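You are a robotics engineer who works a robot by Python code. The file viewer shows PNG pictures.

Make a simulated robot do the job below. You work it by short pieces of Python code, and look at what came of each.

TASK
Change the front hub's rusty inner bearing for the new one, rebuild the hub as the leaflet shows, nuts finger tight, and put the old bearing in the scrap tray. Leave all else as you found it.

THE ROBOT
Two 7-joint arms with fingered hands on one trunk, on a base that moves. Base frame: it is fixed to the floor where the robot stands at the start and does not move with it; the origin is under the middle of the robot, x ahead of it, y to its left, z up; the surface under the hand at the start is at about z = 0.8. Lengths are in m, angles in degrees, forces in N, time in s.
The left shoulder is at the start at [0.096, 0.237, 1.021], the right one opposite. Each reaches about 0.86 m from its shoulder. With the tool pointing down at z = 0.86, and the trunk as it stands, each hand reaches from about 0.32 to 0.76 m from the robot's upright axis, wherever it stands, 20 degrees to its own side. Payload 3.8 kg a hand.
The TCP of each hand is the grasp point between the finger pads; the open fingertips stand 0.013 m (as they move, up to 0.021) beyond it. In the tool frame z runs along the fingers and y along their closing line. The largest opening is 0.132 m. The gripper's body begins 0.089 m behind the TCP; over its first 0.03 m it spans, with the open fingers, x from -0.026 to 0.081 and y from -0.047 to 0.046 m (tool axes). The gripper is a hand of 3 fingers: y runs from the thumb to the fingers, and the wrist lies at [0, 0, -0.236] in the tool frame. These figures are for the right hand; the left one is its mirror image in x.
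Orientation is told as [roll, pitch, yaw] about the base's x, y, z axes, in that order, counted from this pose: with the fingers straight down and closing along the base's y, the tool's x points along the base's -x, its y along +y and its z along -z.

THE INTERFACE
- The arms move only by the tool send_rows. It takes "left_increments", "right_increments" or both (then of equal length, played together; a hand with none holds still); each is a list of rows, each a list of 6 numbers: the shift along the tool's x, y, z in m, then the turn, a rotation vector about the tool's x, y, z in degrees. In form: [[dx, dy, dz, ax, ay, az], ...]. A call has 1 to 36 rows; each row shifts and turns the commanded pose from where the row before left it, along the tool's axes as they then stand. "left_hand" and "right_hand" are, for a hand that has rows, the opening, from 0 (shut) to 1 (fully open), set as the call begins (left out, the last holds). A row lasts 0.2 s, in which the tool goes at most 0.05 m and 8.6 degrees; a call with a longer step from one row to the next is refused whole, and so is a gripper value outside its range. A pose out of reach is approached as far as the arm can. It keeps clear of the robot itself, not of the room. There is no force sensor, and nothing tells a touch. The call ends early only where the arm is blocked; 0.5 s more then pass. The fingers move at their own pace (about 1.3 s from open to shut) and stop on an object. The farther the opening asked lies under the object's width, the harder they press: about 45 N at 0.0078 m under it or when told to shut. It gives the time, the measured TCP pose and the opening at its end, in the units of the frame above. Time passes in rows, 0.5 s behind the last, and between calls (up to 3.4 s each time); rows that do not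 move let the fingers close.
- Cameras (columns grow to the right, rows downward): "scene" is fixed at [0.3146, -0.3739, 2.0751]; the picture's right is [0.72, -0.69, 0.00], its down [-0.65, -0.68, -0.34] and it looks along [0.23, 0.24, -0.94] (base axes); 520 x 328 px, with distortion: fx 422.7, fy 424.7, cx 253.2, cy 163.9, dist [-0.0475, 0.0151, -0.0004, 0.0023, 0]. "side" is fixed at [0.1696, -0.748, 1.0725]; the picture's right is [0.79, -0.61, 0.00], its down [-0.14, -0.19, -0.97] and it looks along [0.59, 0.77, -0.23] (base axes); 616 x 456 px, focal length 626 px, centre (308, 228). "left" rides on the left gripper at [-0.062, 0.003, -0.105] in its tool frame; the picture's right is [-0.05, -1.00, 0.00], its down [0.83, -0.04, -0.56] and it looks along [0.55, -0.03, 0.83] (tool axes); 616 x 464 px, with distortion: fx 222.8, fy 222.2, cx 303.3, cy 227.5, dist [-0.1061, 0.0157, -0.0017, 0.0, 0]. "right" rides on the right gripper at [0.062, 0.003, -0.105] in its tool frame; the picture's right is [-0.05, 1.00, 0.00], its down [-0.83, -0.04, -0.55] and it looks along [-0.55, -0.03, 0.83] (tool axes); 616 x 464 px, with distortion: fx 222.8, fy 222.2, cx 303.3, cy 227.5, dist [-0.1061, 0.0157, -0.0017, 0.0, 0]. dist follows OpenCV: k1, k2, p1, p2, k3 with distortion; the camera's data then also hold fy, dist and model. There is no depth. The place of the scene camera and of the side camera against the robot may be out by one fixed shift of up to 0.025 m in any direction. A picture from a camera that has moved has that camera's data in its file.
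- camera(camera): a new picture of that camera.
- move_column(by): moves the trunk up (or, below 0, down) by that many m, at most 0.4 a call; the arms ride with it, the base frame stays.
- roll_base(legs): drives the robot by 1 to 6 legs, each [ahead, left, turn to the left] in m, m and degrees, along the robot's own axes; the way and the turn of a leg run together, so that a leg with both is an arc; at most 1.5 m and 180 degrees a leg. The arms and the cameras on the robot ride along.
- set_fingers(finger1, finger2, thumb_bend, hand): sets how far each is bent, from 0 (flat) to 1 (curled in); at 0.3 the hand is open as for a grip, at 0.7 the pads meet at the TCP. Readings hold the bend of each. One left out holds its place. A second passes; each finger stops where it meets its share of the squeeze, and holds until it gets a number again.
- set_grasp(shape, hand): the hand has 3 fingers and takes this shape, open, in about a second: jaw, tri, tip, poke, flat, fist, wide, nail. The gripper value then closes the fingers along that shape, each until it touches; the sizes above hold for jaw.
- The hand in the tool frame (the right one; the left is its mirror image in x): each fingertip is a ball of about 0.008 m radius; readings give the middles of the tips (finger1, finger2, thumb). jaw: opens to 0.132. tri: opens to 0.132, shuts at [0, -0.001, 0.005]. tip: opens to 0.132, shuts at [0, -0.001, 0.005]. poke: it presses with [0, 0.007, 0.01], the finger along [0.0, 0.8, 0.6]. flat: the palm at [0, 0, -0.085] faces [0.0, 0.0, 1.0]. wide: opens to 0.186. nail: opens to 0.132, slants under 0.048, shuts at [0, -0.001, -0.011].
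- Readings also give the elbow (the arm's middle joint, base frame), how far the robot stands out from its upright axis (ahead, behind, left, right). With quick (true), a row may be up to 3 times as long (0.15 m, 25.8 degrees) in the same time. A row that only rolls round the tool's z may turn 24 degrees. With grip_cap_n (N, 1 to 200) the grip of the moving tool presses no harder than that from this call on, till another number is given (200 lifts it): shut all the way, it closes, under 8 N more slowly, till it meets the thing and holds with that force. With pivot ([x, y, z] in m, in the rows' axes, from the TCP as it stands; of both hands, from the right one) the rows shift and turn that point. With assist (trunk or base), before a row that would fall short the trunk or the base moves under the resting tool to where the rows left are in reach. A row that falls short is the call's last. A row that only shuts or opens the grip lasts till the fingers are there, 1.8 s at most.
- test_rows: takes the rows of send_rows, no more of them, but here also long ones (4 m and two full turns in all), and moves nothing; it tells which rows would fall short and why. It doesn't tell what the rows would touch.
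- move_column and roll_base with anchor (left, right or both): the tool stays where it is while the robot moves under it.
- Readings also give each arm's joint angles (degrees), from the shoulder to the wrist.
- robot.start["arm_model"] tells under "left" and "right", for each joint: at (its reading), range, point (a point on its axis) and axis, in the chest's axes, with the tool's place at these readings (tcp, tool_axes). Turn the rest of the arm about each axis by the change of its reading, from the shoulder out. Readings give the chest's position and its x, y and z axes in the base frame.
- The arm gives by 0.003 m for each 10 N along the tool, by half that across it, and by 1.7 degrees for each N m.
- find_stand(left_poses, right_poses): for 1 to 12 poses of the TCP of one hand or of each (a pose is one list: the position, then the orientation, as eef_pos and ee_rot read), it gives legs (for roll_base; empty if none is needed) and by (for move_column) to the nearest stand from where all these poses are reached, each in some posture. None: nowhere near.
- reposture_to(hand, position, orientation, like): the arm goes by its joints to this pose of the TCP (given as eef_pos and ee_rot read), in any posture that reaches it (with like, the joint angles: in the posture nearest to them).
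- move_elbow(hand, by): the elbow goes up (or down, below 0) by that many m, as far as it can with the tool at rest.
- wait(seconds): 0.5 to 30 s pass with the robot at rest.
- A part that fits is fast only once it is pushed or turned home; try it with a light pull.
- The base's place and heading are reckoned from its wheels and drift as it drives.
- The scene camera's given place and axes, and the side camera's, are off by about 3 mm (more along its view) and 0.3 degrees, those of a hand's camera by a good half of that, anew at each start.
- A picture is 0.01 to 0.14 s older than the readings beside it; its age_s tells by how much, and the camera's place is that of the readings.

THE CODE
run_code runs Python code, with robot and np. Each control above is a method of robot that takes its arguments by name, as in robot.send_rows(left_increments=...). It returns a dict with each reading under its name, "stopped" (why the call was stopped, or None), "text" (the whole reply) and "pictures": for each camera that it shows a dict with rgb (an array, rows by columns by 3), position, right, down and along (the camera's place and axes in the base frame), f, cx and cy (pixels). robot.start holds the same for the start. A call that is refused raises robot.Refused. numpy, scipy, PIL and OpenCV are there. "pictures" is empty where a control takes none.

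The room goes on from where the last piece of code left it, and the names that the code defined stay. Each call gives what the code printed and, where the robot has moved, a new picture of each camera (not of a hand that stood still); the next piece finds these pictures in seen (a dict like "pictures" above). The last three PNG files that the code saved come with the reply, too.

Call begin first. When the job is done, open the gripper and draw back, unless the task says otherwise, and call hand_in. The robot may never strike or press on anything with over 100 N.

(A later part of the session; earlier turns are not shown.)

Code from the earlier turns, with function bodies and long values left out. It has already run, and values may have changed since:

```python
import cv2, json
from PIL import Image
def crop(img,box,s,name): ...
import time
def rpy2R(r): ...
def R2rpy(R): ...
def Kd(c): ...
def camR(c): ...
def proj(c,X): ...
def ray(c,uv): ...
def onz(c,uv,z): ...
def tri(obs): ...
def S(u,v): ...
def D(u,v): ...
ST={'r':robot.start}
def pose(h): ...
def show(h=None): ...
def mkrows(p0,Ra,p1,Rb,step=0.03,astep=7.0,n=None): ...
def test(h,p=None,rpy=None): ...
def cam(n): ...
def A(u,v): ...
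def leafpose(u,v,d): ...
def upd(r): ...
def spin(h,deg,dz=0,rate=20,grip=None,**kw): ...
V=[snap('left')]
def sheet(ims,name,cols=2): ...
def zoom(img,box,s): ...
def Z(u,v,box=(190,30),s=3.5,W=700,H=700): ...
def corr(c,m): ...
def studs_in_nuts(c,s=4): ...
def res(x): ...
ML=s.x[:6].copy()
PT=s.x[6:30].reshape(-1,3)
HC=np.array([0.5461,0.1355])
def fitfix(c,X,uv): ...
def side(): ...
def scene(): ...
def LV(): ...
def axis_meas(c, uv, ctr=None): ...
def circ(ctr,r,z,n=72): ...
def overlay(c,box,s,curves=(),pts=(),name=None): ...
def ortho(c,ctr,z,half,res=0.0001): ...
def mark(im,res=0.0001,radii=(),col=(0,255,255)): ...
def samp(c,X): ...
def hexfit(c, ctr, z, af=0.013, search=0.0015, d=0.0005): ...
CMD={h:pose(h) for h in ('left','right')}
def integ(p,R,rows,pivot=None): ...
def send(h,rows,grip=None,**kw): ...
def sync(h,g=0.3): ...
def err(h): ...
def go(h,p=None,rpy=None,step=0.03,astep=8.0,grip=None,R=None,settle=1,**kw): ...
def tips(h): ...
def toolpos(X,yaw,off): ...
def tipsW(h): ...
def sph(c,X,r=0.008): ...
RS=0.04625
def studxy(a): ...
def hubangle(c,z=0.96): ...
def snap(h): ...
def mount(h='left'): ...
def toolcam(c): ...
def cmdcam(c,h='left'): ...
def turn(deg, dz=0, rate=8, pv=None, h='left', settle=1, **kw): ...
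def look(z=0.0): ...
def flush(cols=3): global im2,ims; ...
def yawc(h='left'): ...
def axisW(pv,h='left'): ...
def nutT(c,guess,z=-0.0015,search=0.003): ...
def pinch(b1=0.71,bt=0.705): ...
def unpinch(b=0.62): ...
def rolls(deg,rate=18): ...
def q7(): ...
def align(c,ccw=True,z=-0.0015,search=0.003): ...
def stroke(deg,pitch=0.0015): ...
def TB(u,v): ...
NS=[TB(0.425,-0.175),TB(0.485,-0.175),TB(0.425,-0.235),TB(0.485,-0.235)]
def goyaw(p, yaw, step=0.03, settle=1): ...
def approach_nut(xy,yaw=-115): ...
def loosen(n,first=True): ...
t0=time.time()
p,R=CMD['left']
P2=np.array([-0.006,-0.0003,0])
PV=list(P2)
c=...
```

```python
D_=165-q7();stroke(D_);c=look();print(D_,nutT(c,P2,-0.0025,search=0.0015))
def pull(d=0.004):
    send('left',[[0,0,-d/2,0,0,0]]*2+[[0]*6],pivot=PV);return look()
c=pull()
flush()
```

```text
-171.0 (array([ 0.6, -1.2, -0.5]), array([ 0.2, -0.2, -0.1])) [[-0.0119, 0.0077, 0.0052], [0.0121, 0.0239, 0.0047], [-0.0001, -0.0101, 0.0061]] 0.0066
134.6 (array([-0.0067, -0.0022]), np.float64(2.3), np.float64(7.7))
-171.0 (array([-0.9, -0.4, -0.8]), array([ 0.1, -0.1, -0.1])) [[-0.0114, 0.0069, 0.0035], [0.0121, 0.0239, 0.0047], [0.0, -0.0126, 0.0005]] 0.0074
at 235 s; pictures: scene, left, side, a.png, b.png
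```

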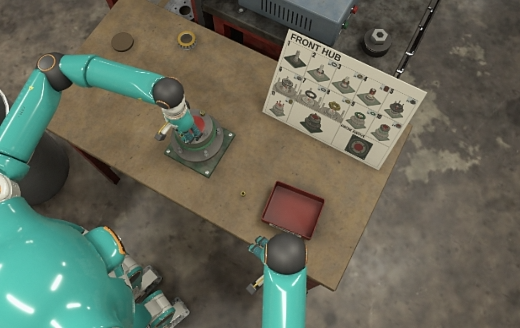

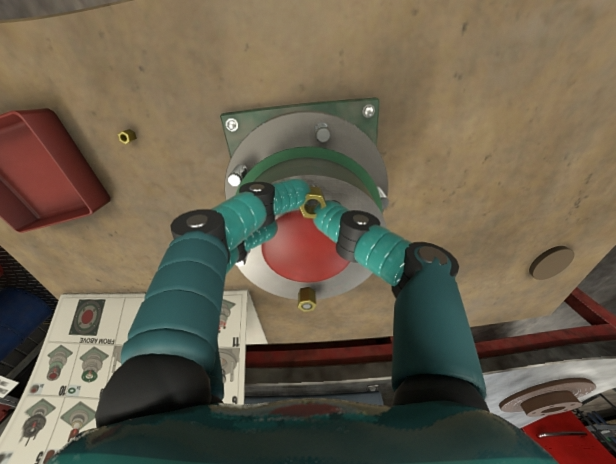

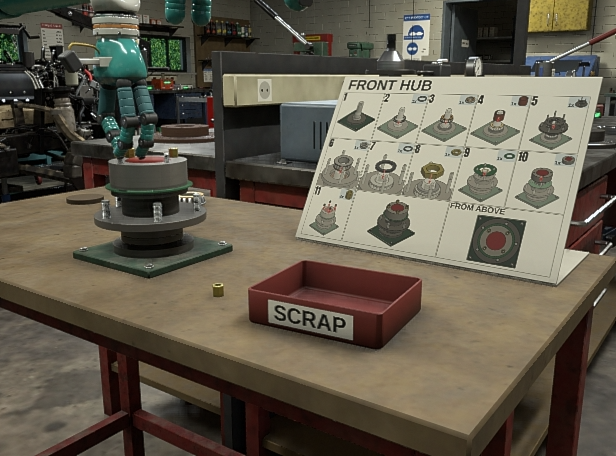

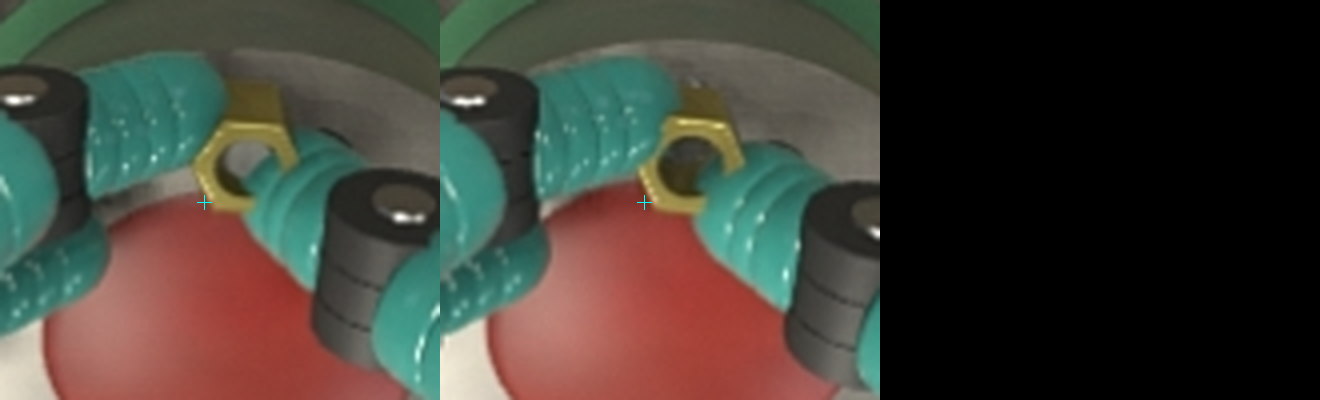

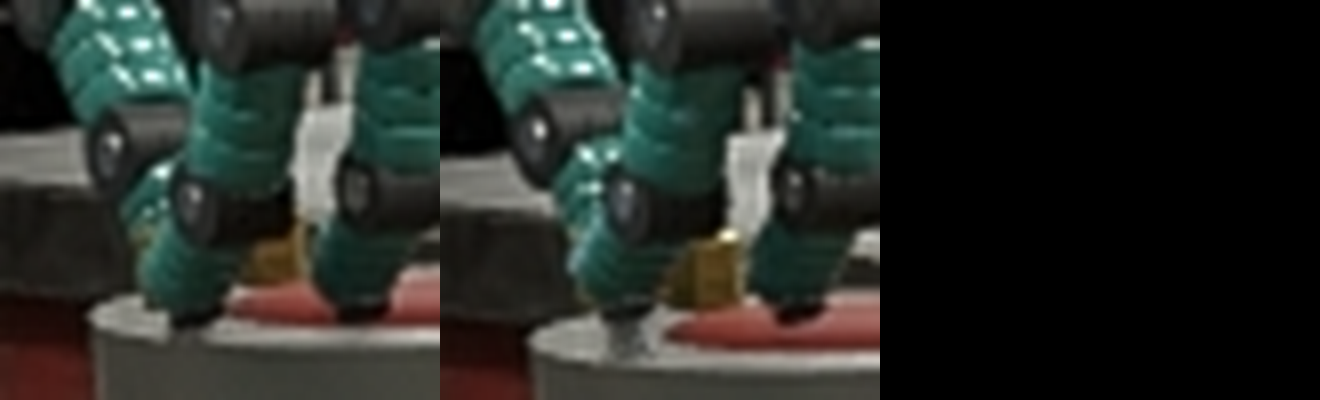

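```python
def carry_down(spot):
    send('left',[[0,0,-0.003,0,0,0]]*5+[[0,0,-0.008,0,0,0]]*2+rolls(90-yawc())+[[0]*6],pivot=PV);c=look()
    go('left',toolpos([*spot,1.0],90,P2),[0,0,90],step=0.025,settle=0)
    go('left',toolpos([*spot,0.83],90,P2),step=0.025,settle=0)
    go('left',toolpos([*spot,0.8185],90,P2),step=0.004,settle=2);c=look()
def letgo(spot):
    unpinch(0.68);c=look()
    unpinch(0.62);c=look();print(nutT(c,P2,0.002))
    go('left',toolpos([*spot,0.85],90,P2),step=0.01,settle=0)
    go('left',toolpos([*spot,1.0],90,P2),step=0.04,settle=0)
carry_down(NS[2]);flush()
```

```text
90.0 (array([ 0.4, -0.4, -1.1]), array([-0.1, -0.3,  0.2])) [[-0.0129, 0.0072, 0.0063], [0.0121, 0.0239, 0.0047], [0.0002, -0.0143, 0.0032]] 0.0081
90.0 (array([ 1.9,  0.7, -1.2]), array([ 0. , -0.3,  0.1])) [[-0.0129, 0.0072, 0.0063], [0.0121, 0.0239, 0.0047], [0.0002, -0.0143, 0.0032]] 0.0081
at 244 s; pictures: scene, left, side, a.png, b.png
```

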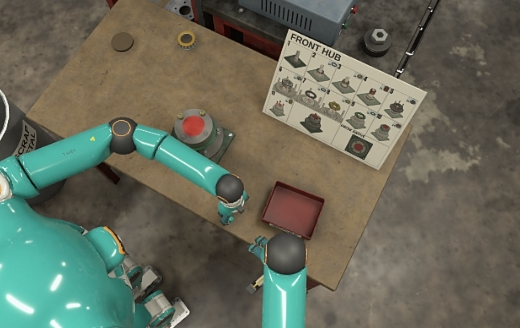

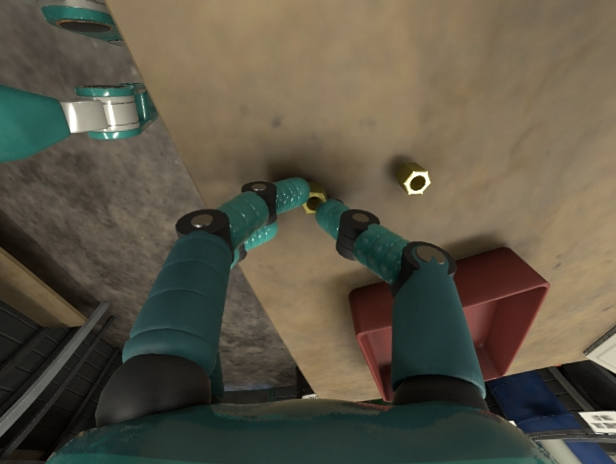

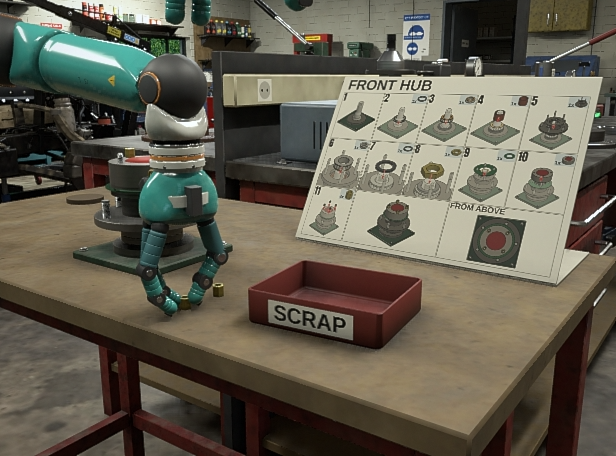

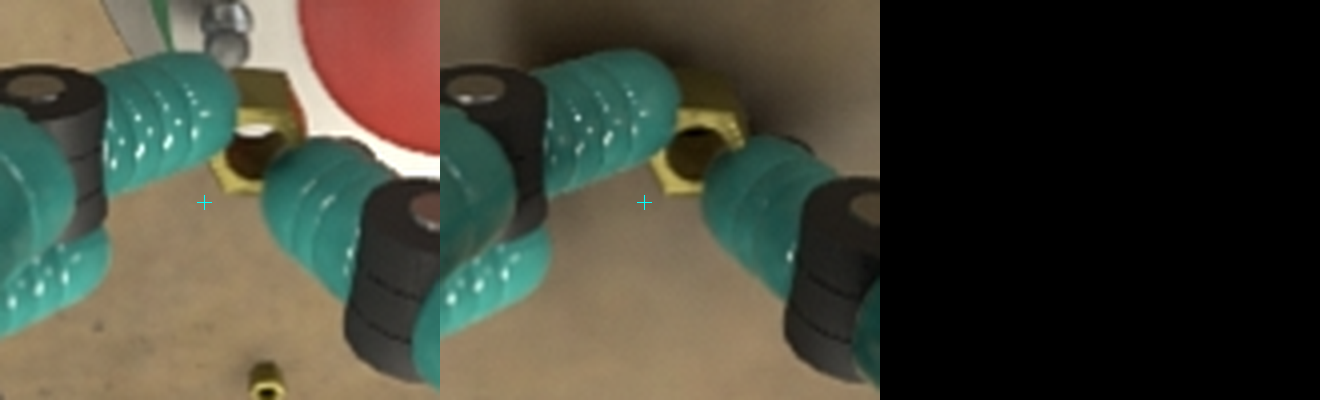

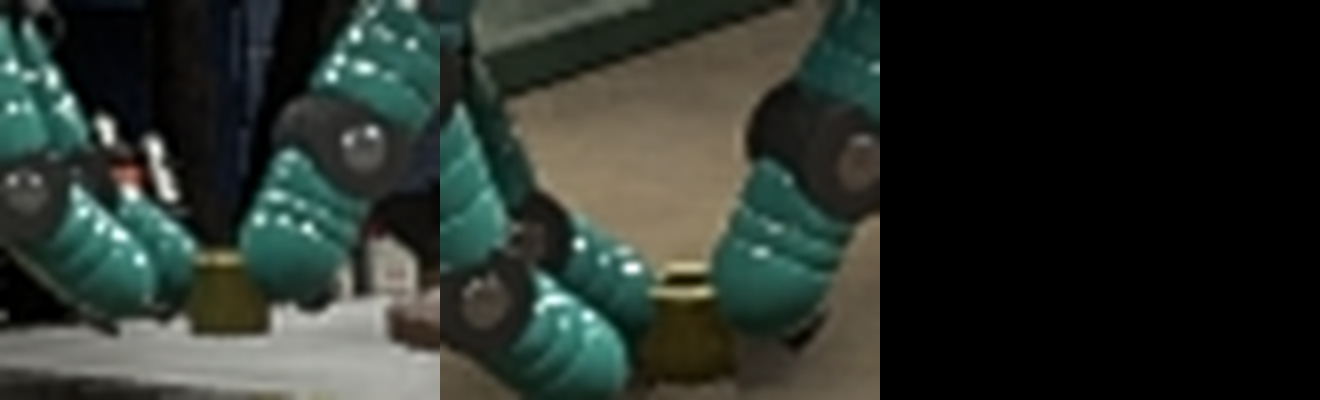

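```python
letgo(NS[2]);flush()
go('left',[HC[0],HC[1],1.0],[0,0,60],step=0.04,settle=2)
c=LV();a,_=hubangle(c);print(a,_)
```

```text
90.0 (array([ 1.8,  0.5, -1.5]), array([ 0. , -0.3,  0.1])) [[-0.0129, 0.0072, 0.0063], [0.0121, 0.0239, 0.0047], [0.0001, -0.0156, 0.0035]] 0.0105
90.0 (array([ 1.9,  0.5, -1.4]), array([ 0. , -0.3,  0.1])) [[-0.0124, 0.02, 0.0056], [0.0121, 0.0239, 0.0047], [0.0004, -0.0234, 0.0035]] 0.0296
(array([-0.0062, -0.0036]), np.float64(15.1), np.float64(6.2))
[103.7  10.6] [0.0461 0.0444]
at 250 s; pictures: scene, left, side, a.png, b.png
```

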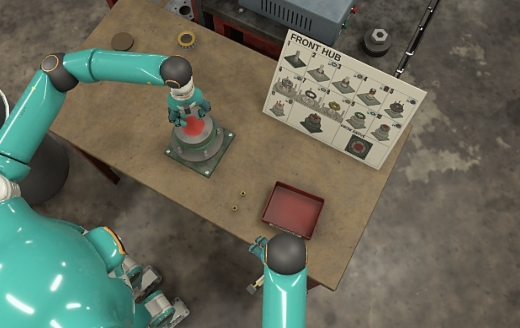

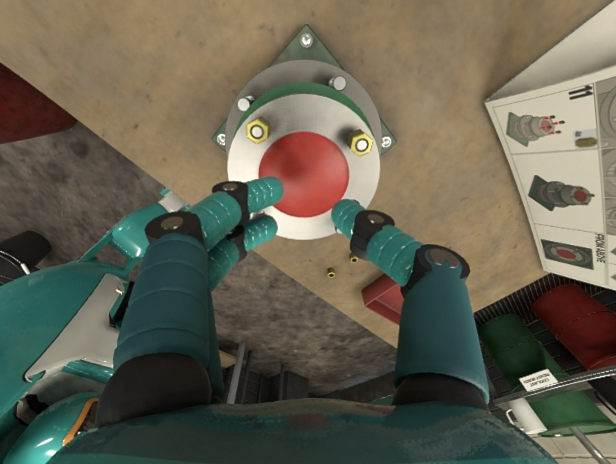

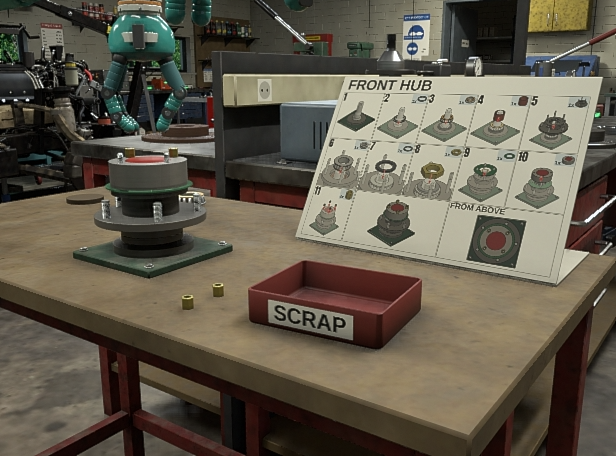

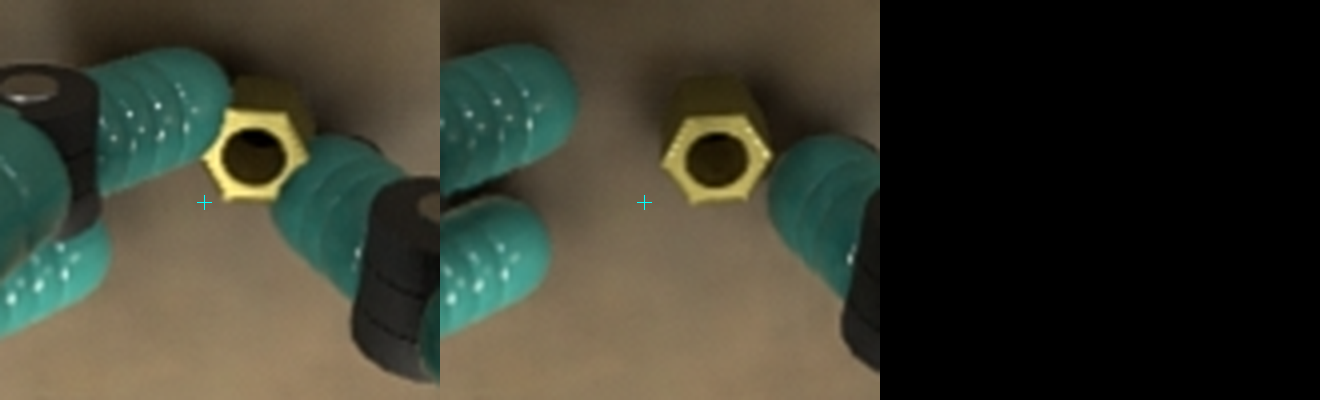

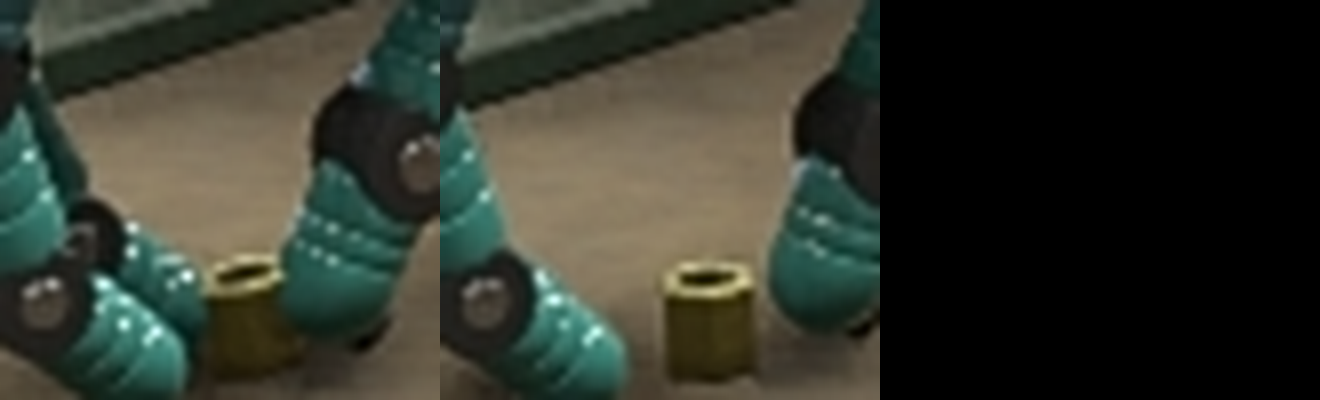

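```python
def pinch2(b1=0.70,bt=0.705):
    pinch(0.675,0.675);pinch(b1,bt)
def approach_nut(xy,yaw=-115,z=0.9622):
    goyaw(toolpos([*xy,0.982],yaw,P2),yaw,settle=1)
    go('left',toolpos([*xy,z],yaw,P2),step=0.007,settle=2)
approach_nut(studxy(12)[1]);c=look()
print('align',align(c,z=0.0));pinch2();c=look();print(nutT(c,P2,0,search=0.0015))
for d in (15,20,45):
    send('left',rolls(d,8)+[[0]*6],pivot=PV);c=look();print(d,nutT(c,P2,0,search=0.0015))
flush()
```

```text
-115.0 (array([ 0.4, -2.1, -0.4]), array([ 0.1, -0.2,  0.3])) [[-0.0116, 0.0213, 0.0052], [0.0121, 0.0239, 0.0047], [0.0004, -0.0234, 0.0035]] 0.03
align (array([-0.0065, -0.002 ]), np.float64(40.0), np.float64(7.9), 14)
-100.6 (array([-0.2, -1.6, -0.2]), array([ 0. , -0.3, -0.2])) [[-0.0115, 0.0078, 0.0063], [0.0121, 0.0239, 0.0047], [0.0, -0.0086, 0.0035]] 0.0054
(array([-0.0059,  0.0004]), np.float64(53.5), np.float64(6.1))
-85.6 (array([ 0.6, -1.2, -0.6]), array([-0.1, -0.1, -0.2])) [[-0.0117, 0.0073, 0.005], [0.0121, 0.0239, 0.0047], [0.0003, -0.009, 0.0057]] 0.0061
15 (array([-0.0061,  0.0002]), np.float64(58.9), np.float64(6.2))
-65.6 (array([0.3, 0.5, 1.4]), array([ 0. , -0.1, -0.3])) [[-0.0116, 0.01, 0.0056], [0.0121, 0.0239, 0.0047], [-0.0002, -0.0065, 0.0068]] 0.006
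20 (array([-0.0074, -0.0011]), np.float64(48.4), np.float64(5.3))
-20.6 (array([ 0.5, -2.1,  0.3]), array([ 0. , -0.2, -0.1])) [[-0.0125, 0.0087, 0.0075], [0.0121, 0.0239, 0.0047], [-0.0003, -0.0116, 0.0023]] 0.0088
45 (array([-0.0075,  0.0006]), np.float64(49.5), np.float64(8.5))
at 265 s; pictures: scene, left, side, a.png, b.png
```

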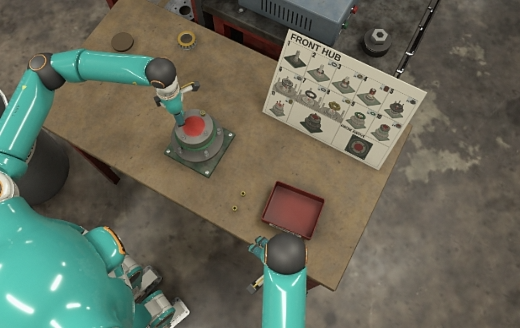

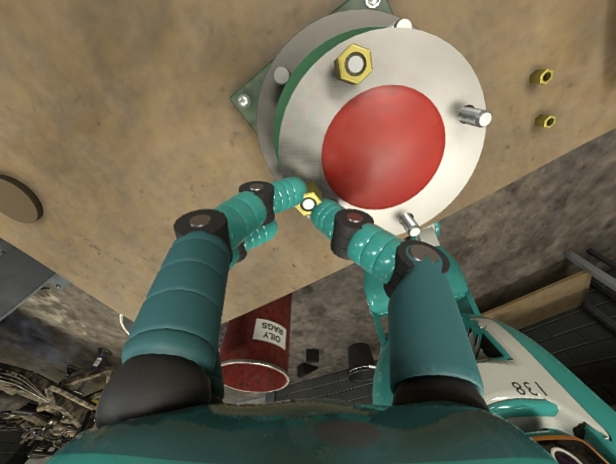

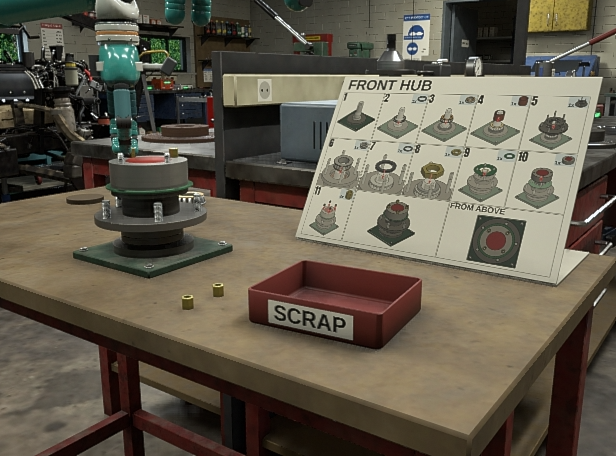

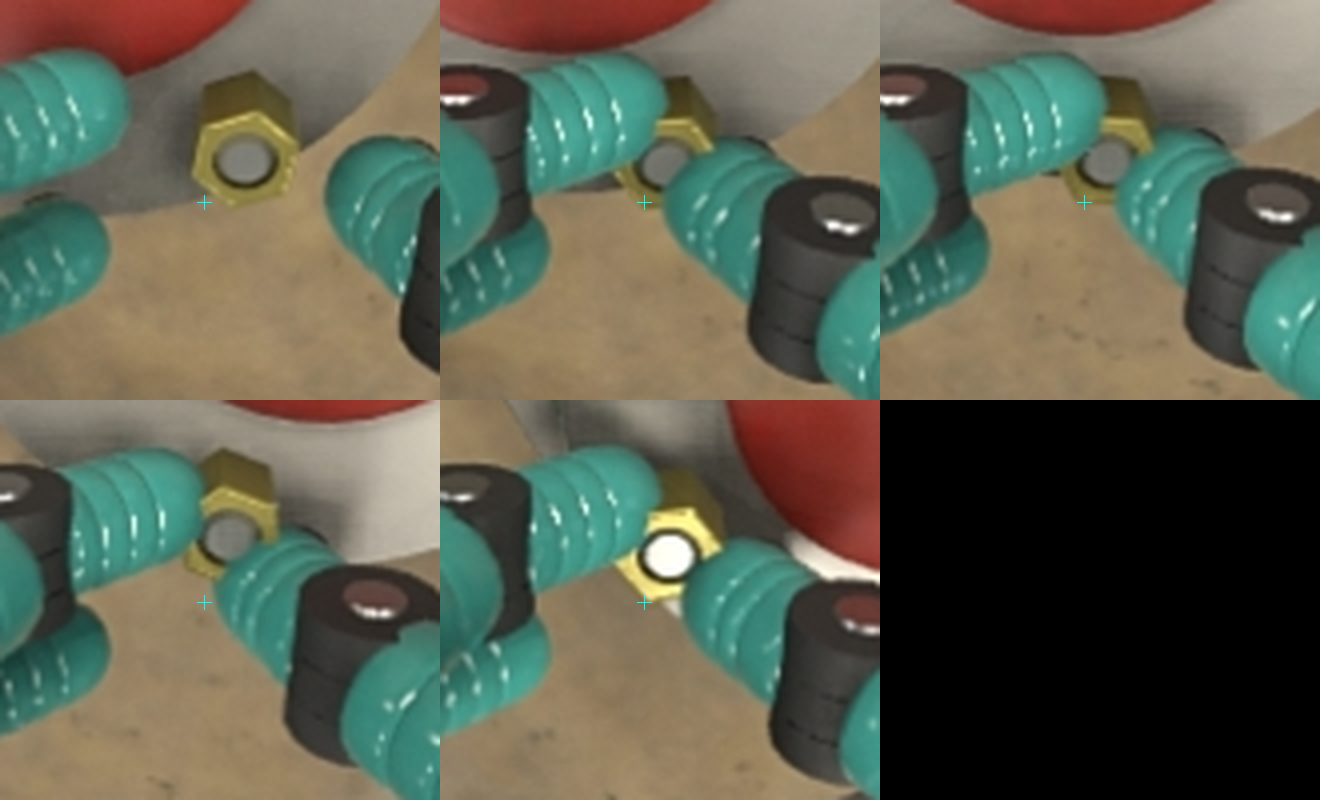

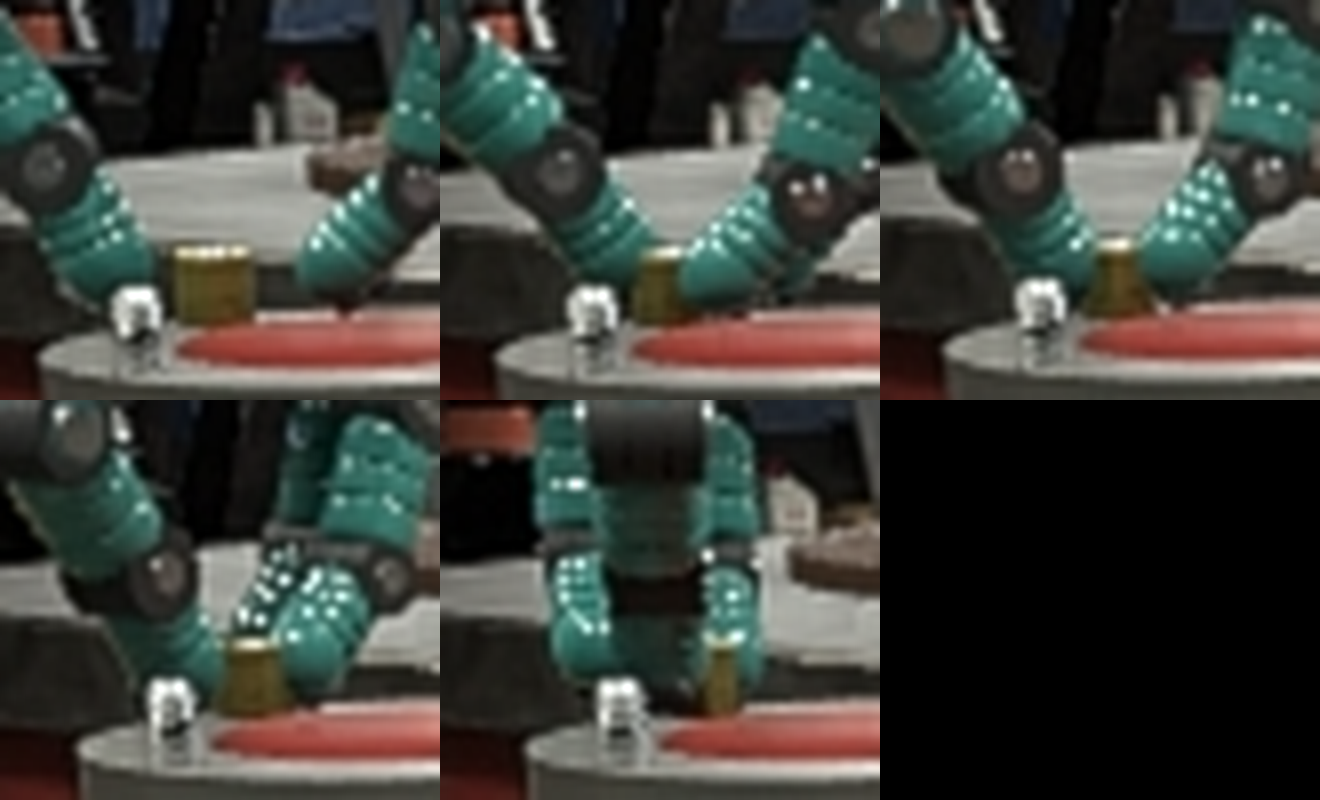

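```python
unpinch();c=look();print(nutT(c,P2,0))
send('left',rolls(-(q7()+140))+[[0,0,0.0008,0,0,0]]+[[0]*6],pivot=PV)
c=LV();print('align',align(c,z=-0.0008));pinch2();c=look();print(nutT(c,P2,-0.0008,search=0.0015))
for d in (15,20,45):
    send('left',rolls(d,8)+[[0]*6],pivot=PV);c=look();print(d,nutT(c,P2,-0.0008,search=0.0015))
flush()
```

```text
-20.6 (array([ 0.4, -0.3,  0.5]), array([ 0. , -0.2, -0.2])) [[-0.0124, 0.0204, 0.005], [0.0121, 0.0239, 0.0047], [-0.0003, -0.022, 0.0036]] 0.0293
(array([-0.0073, -0.0007]), np.float64(45.3), np.float64(11.0))
align (array([-0.0069,  0.0006]), np.float64(21.5), np.float64(8.7), 33)
-71.3 (array([ 1.1,  0. , -1.2]), array([ 0. , -0.4,  0.1])) [[-0.0123, 0.0074, 0.0042], [0.0121, 0.0239, 0.0047], [0.0007, -0.01, 0.0049]] 0.0064
(array([-0.0061, -0.0005]), np.float64(48.8), np.float64(6.6))
-56.3 (array([ 0.9, -1.9, -1.8]), array([ 0.1, -0.4,  0.1])) [[-0.0123, 0.0074, 0.0042], [0.0121, 0.0239, 0.0047], [0.0002, -0.01, 0.0039]] 0.0062
15 (array([-0.0053,  0.0005]), np.float64(57.5), np.float64(6.4))
-36.3 (array([ 1.5, -1.4, -0.5]), array([ 0.1, -0.2, -0.1])) [[-0.0123, 0.0074, 0.0042], [0.0121, 0.0239, 0.0047], [0.0002, -0.01, 0.0039]] 0.0062
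20 (array([-0.0048, -0.0005]), np.float64(56.6), np.float64(7.6))
8.7 (array([ 1. ,  0.8, -0.8]), array([-0.2, -0.3, -0. ])) [[-0.0114, 0.007, 0.0067], [0.0121, 0.0239, 0.0047], [0.0005, -0.0111, 0.004]] 0.007
45 (array([-0.0052,  0.0004]), np.float64(30.0), np.float64(8.4))
at 274 s; pictures: scene, left, side, a.png, b.png
```

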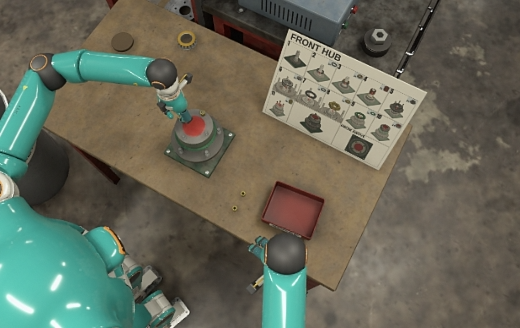

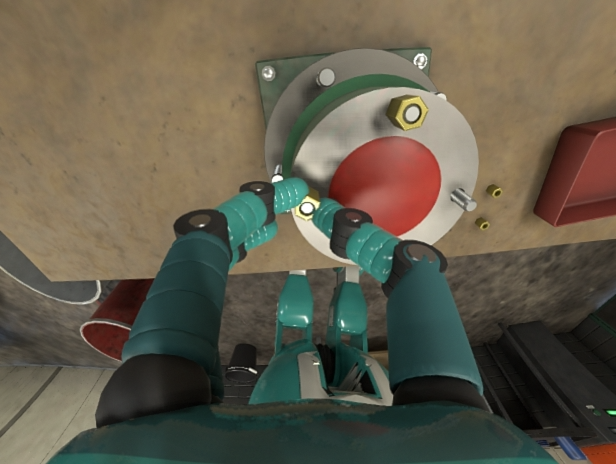

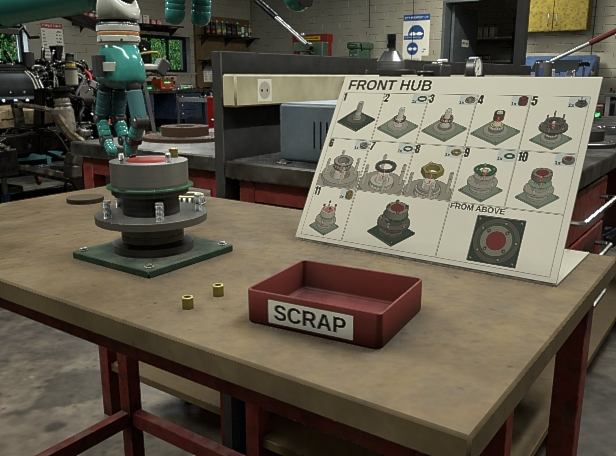

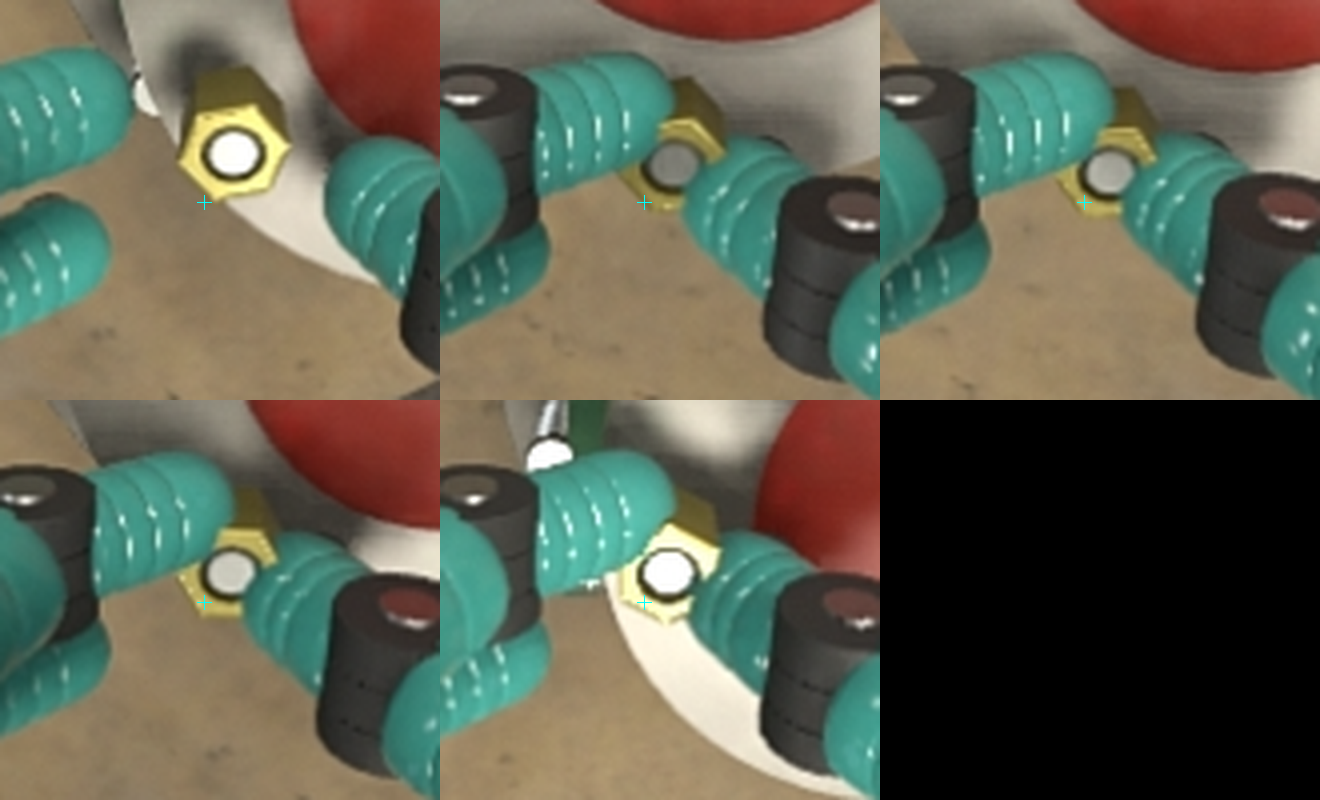

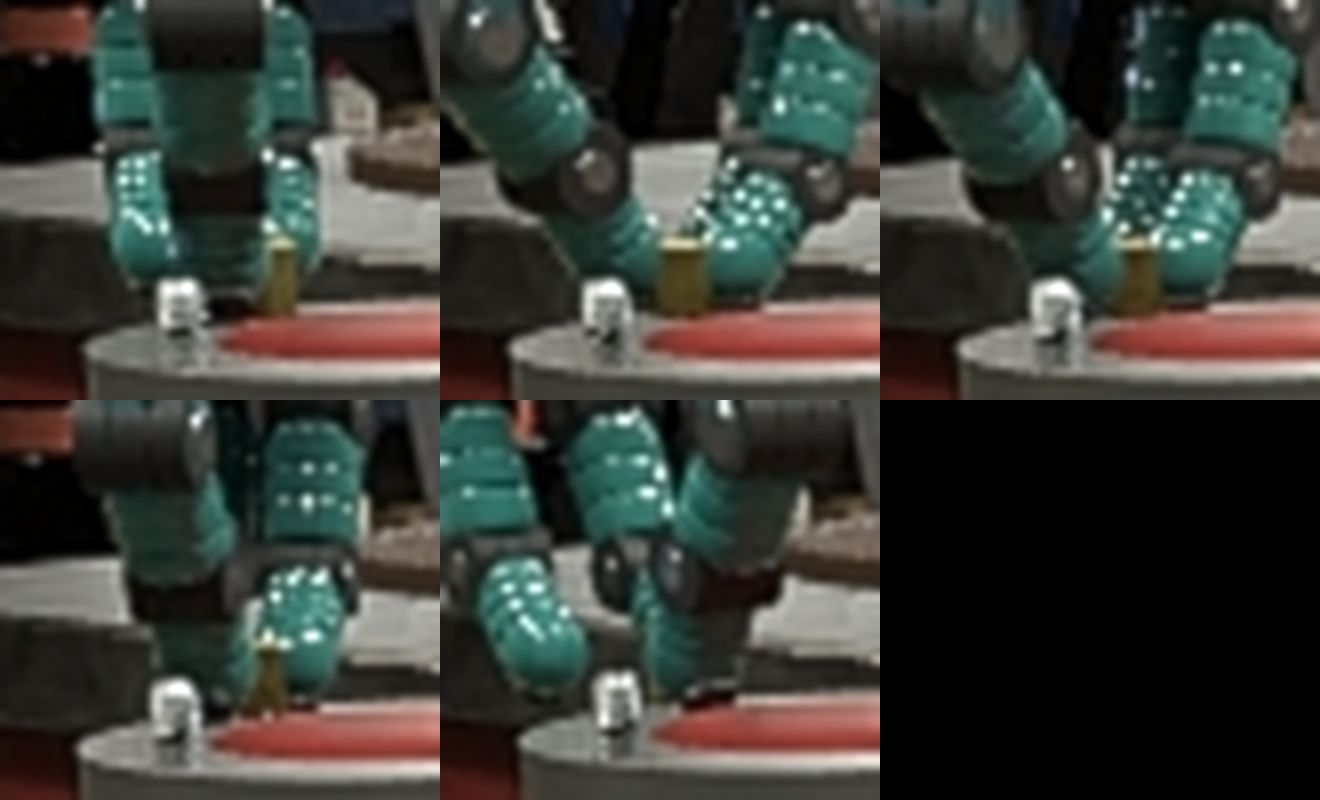

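```python
unpinch();c=look();print(nutT(c,P2,-0.0008),hubangle(c))
send('left',rolls(-(q7()+140))+[[0]*6],pivot=PV,grip_cap_n=30)
c=LV();print('align',align(c,z=-0.0008));pinch2(0.71,0.715);c=look();print(nutT(c,P2,-0.0008,search=0.0015))
for d in (36,36,54):
    send('left',rolls(d,18)+[[0]*6],pivot=PV);c=look();print(d,nutT(c,P2,-0.0008,search=0.0015))
flush()
```

```text
8.7 (array([ 0.5, -2. ,  0.3]), array([-0.5, -0.3, -0.2])) [[-0.0118, 0.0217, 0.0064], [0.0121, 0.0239, 0.0047], [0.0, -0.0208, 0.0032]] 0.0287
Traceback (most recent call last):
  File "code39", line 2, in <module>
    unpinch();c=look();print(nutT(c,P2,-0.0008),hubangle(c))
                                                ~~~~~~~~^^^
  File "code17", line 10, in hubangle
    d=studs_in_nuts(c);X=onz(c,d[:,:2],z)[:,:2]-HC;r=np.linalg.norm(X,axis=1);k=(abs(r-RS)<0.003)&(d[:,2]>3)
                               ~^^^^^^
IndexError: too many indices for array: array is 1-dimensional, but 2 were indexed
at 276 s; pictures: scene, left, side
```

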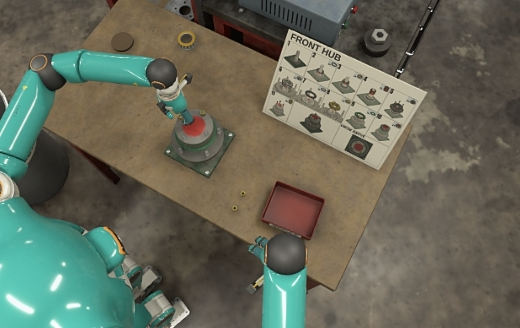

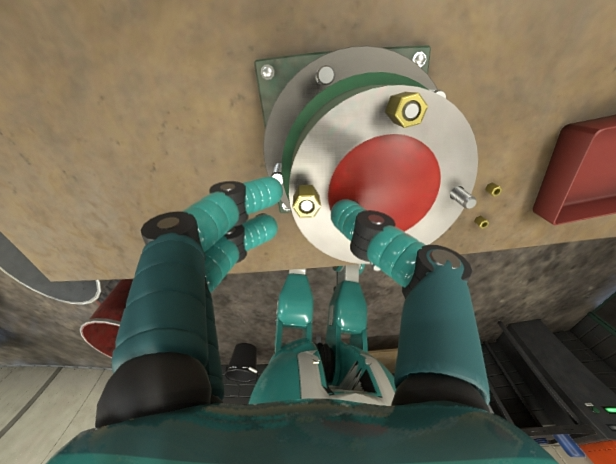

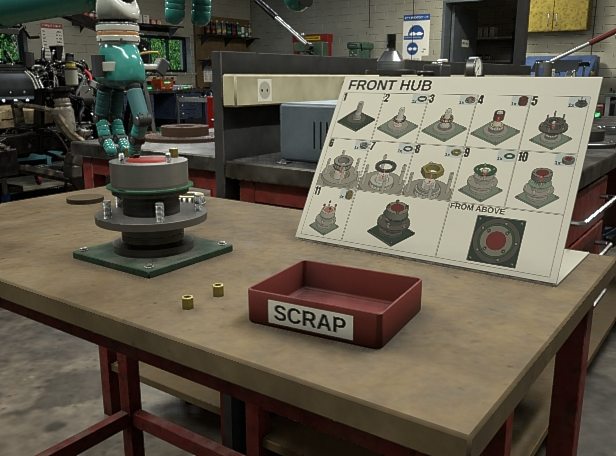

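```python
print(nutT(c,P2,-0.0008))
send('left',rolls(-(q7()+140))+[[0]*6],pivot=PV,grip_cap_n=30)
c=LV();print('align',align(c,z=-0.0008));pinch2(0.71,0.715);c=look();print(nutT(c,P2,-0.0008,search=0.0015))
for d in (36,36,54):
    send('left',rolls(d,18)+[[0]*6],pivot=PV);c=look();print(d,nutT(c,P2,-0.0008,search=0.0015))
flush()
```

```text
(array([-0.0059,  0.0013]), np.float64(57.2), np.float64(10.1))
align (array([-0.009 ,  0.0014]), np.float64(6.7), np.float64(6.2), -12)
-116.9 (array([-2.1, -1.6, -1.7]), array([ 0.1, -0. , -0. ])) [[-0.012, 0.0028, 0.002], [0.0117, 0.0251, 0.0052], [0.0, -0.0013, 0.0001]] 0.0001
(array([-0.0064,  0.0011]), np.float64(52.7), np.float64(4.4))
-80.9 (array([ 0.7, -2.3,  0.5]), array([-0.2, -0.1,  0. ])) [[-0.0113, 0.0064, 0.0046], [0.0114, 0.0239, 0.005], [0.0, -0.007, 0.0023]] 0.002
36 (array([-0.0053,  0.0006]), np.float64(22.5), np.float64(5.0))
-44.9 (array([-1. , -6.7,  3.1]), array([-0.1, -0.4, -0.4])) [[-0.0118, 0.0028, 0.0036], [0.0114, 0.0239, 0.005], [0.0, -0.0084, 0.0034]] 0.0009
36 (array([-0.0067, -0.0017]), np.float64(31.1), np.float64(4.7))
9.1 (array([-0.6, -1.1, -1.5]), array([ 0.2,  0.2, -0.1])) [[-0.012, 0.0151, 0.0064], [0.0114, 0.0239, 0.005], [0.0, -0.0084, 0.0034]] 0.0102
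54 (array([-0.009 ,  0.0007]), np.float64(49.4), np.float64(5.9))
at 290 s; pictures: scene, left, side, a.png, b.png
```

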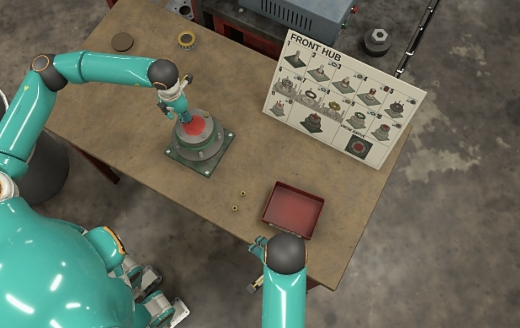

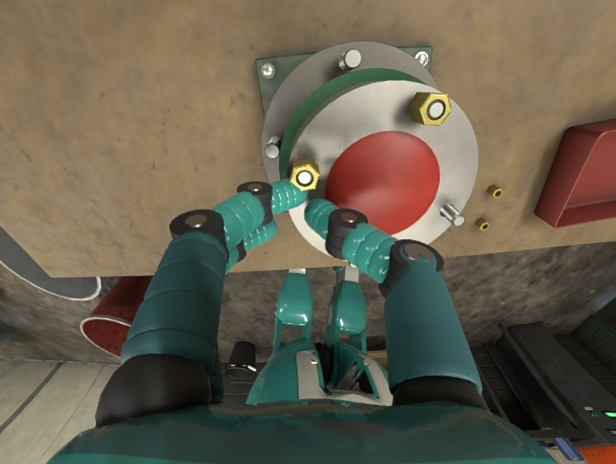

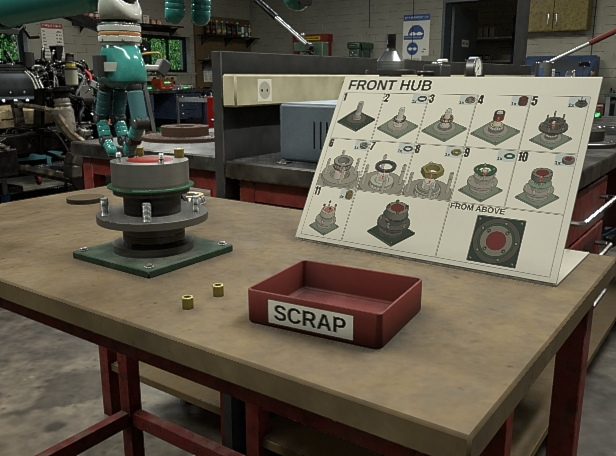

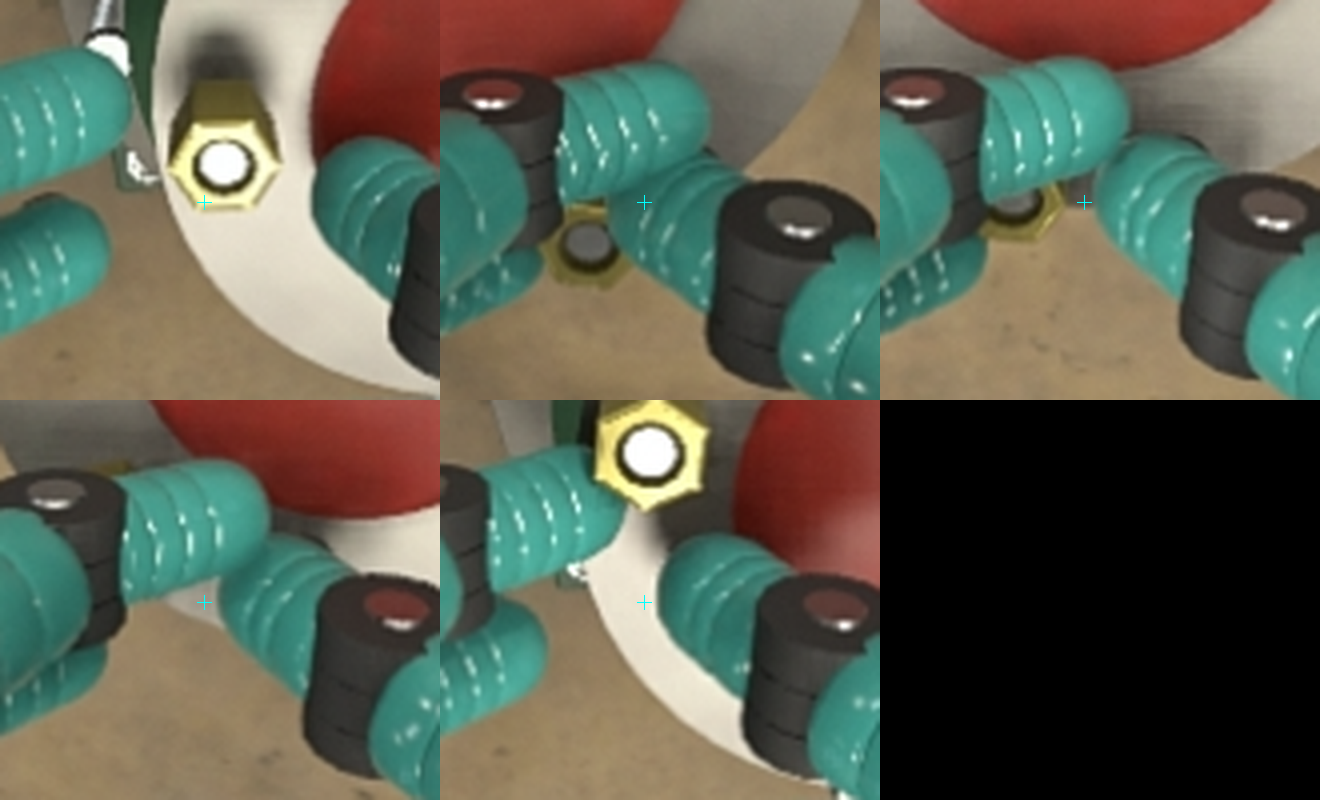

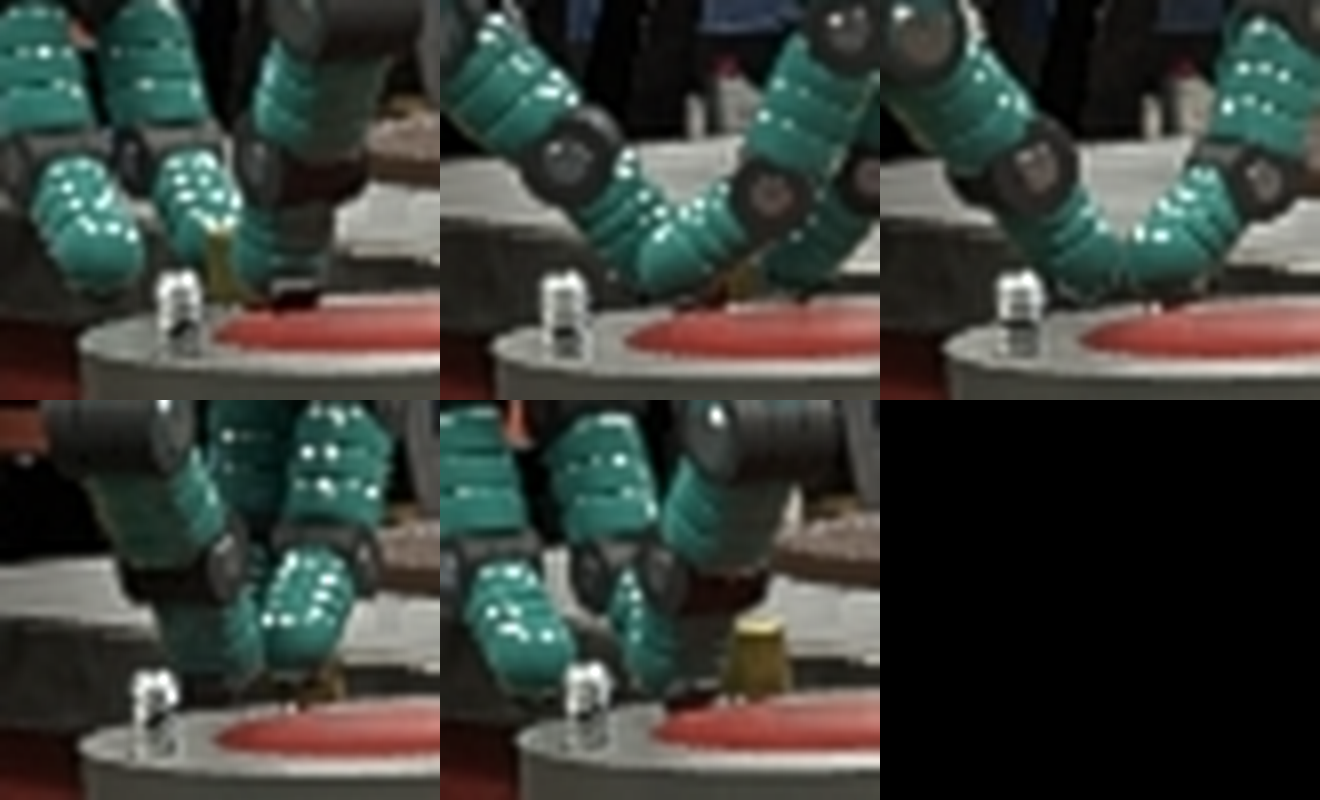

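```python
p,R=CMD['left'];go('left',[p[0],p[1],0.985],step=0.006,grip_cap_n=20);unpinch()
from scipy.optimize import minimize
def hexfit(c,ctr,z,af=0.013,search=0.0015,d=0.00045,hole=0.004,res=0.0001):
    half=af*0.62+search+0.002
    im=ortho(c,ctr,z,half,res).astype(np.float32);n=im.shape[0];c0=(n-1)/2
    im=np.log(cv2.GaussianBlur(im,(0,0),0.00015/res)+25)
    t=np.linspace(-0.22,0.22,7)*af;ca=np.linspace(0,2*np.pi,24,endpoint=False)
    def S_(px,py):
        m=px.shape;u=(c0-py/res).astype(np.float32).reshape(len(px),-1);v=(c0-px/res).astype(np.float32).reshape(len(px),-1)
        return cv2.remap(im,u,v,cv2.INTER_LINEAR,borderMode=cv2.BORDER_REPLICATE)
    def score(Q):
        Q=np.atleast_2d(Q);a=np.radians(Q[:,2,None,None]+60*np.arange(6)[None,:,None])
        f=lambda r:S_(Q[:,0,None,None]+r*np.cos(a)-t*np.sin(a),Q[:,1,None,None]+r*np.sin(a)+t*np.cos(a))
        g=lambda r:S_(Q[:,0,None]+r*np.cos(ca),Q[:,1,None]+r*np.sin(ca))
        s1=np.sqrt(np.linalg.norm(f(af/2-d)-f(af/2+d),axis=-1)).mean(1)
        s2=np.sqrt(np.clip((g(hole+d)-g(hole-d))[...,:2].sum(-1),0,None)).mean(1)
        return 10*(s1+0.5*s2)
    k=int(np.ceil(search/0.0004));g_=np.linspace(-search,search,2*k+1)
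    Q=np.array([(i,j,a) for i in g_ for j in g_ for a in range(0,60,6)]);sc_=np.concatenate([score(Q[i:i+20000]) for i in range(0,len(Q),20000)]);b=Q[np.argmax(sc_)]
    r=minimize(lambda y:-score(b+y*[1e-3,1e-3,10])[0],[0,0,0],method='Nelder-Mead',options=dict(initial_simplex=np.r_[np.zeros((1,3)),np.eye(3)*0.3],xatol=0.01,fatol=1e-3))
    b=b+r.x*[1e-3,1e-3,10]
    return np.array(ctr[:2])+b[:2],round(float(b[2]%60),1),round(float(-r.fun),1)
go('left',[HC[0],HC[1],1.0],[0,0,40],step=0.03,settle=2)
c=LV();t0=time.time()
Image.fromarray(mark(ortho(c,HC,0.96,0.07,0.00014),0.00014,(RS,))).save('a.png')
for xy in studxy(-3)[:2]: 
    q=hexfit(c,xy,0.9603,search=0.008);print(q,np.degrees(np.arctan2(*(q[0]-HC)[::-1])),time.time()-t0)
print(hexfit(corr(V[7],ML),PT[0],0.96,search=0.005))
```

```text
(array([0.5944, 0.1329]), 11.9, 11.4) -3.069734362514394 0.9495868682861328
(array([0.5515, 0.1823]), 51.1, 10.6) 83.35973095537634 1.110358476638794
(array([0.5249, 0.0954]), 47.2, 11.3)
at 294 s; pictures: scene, left, side, a.png
```

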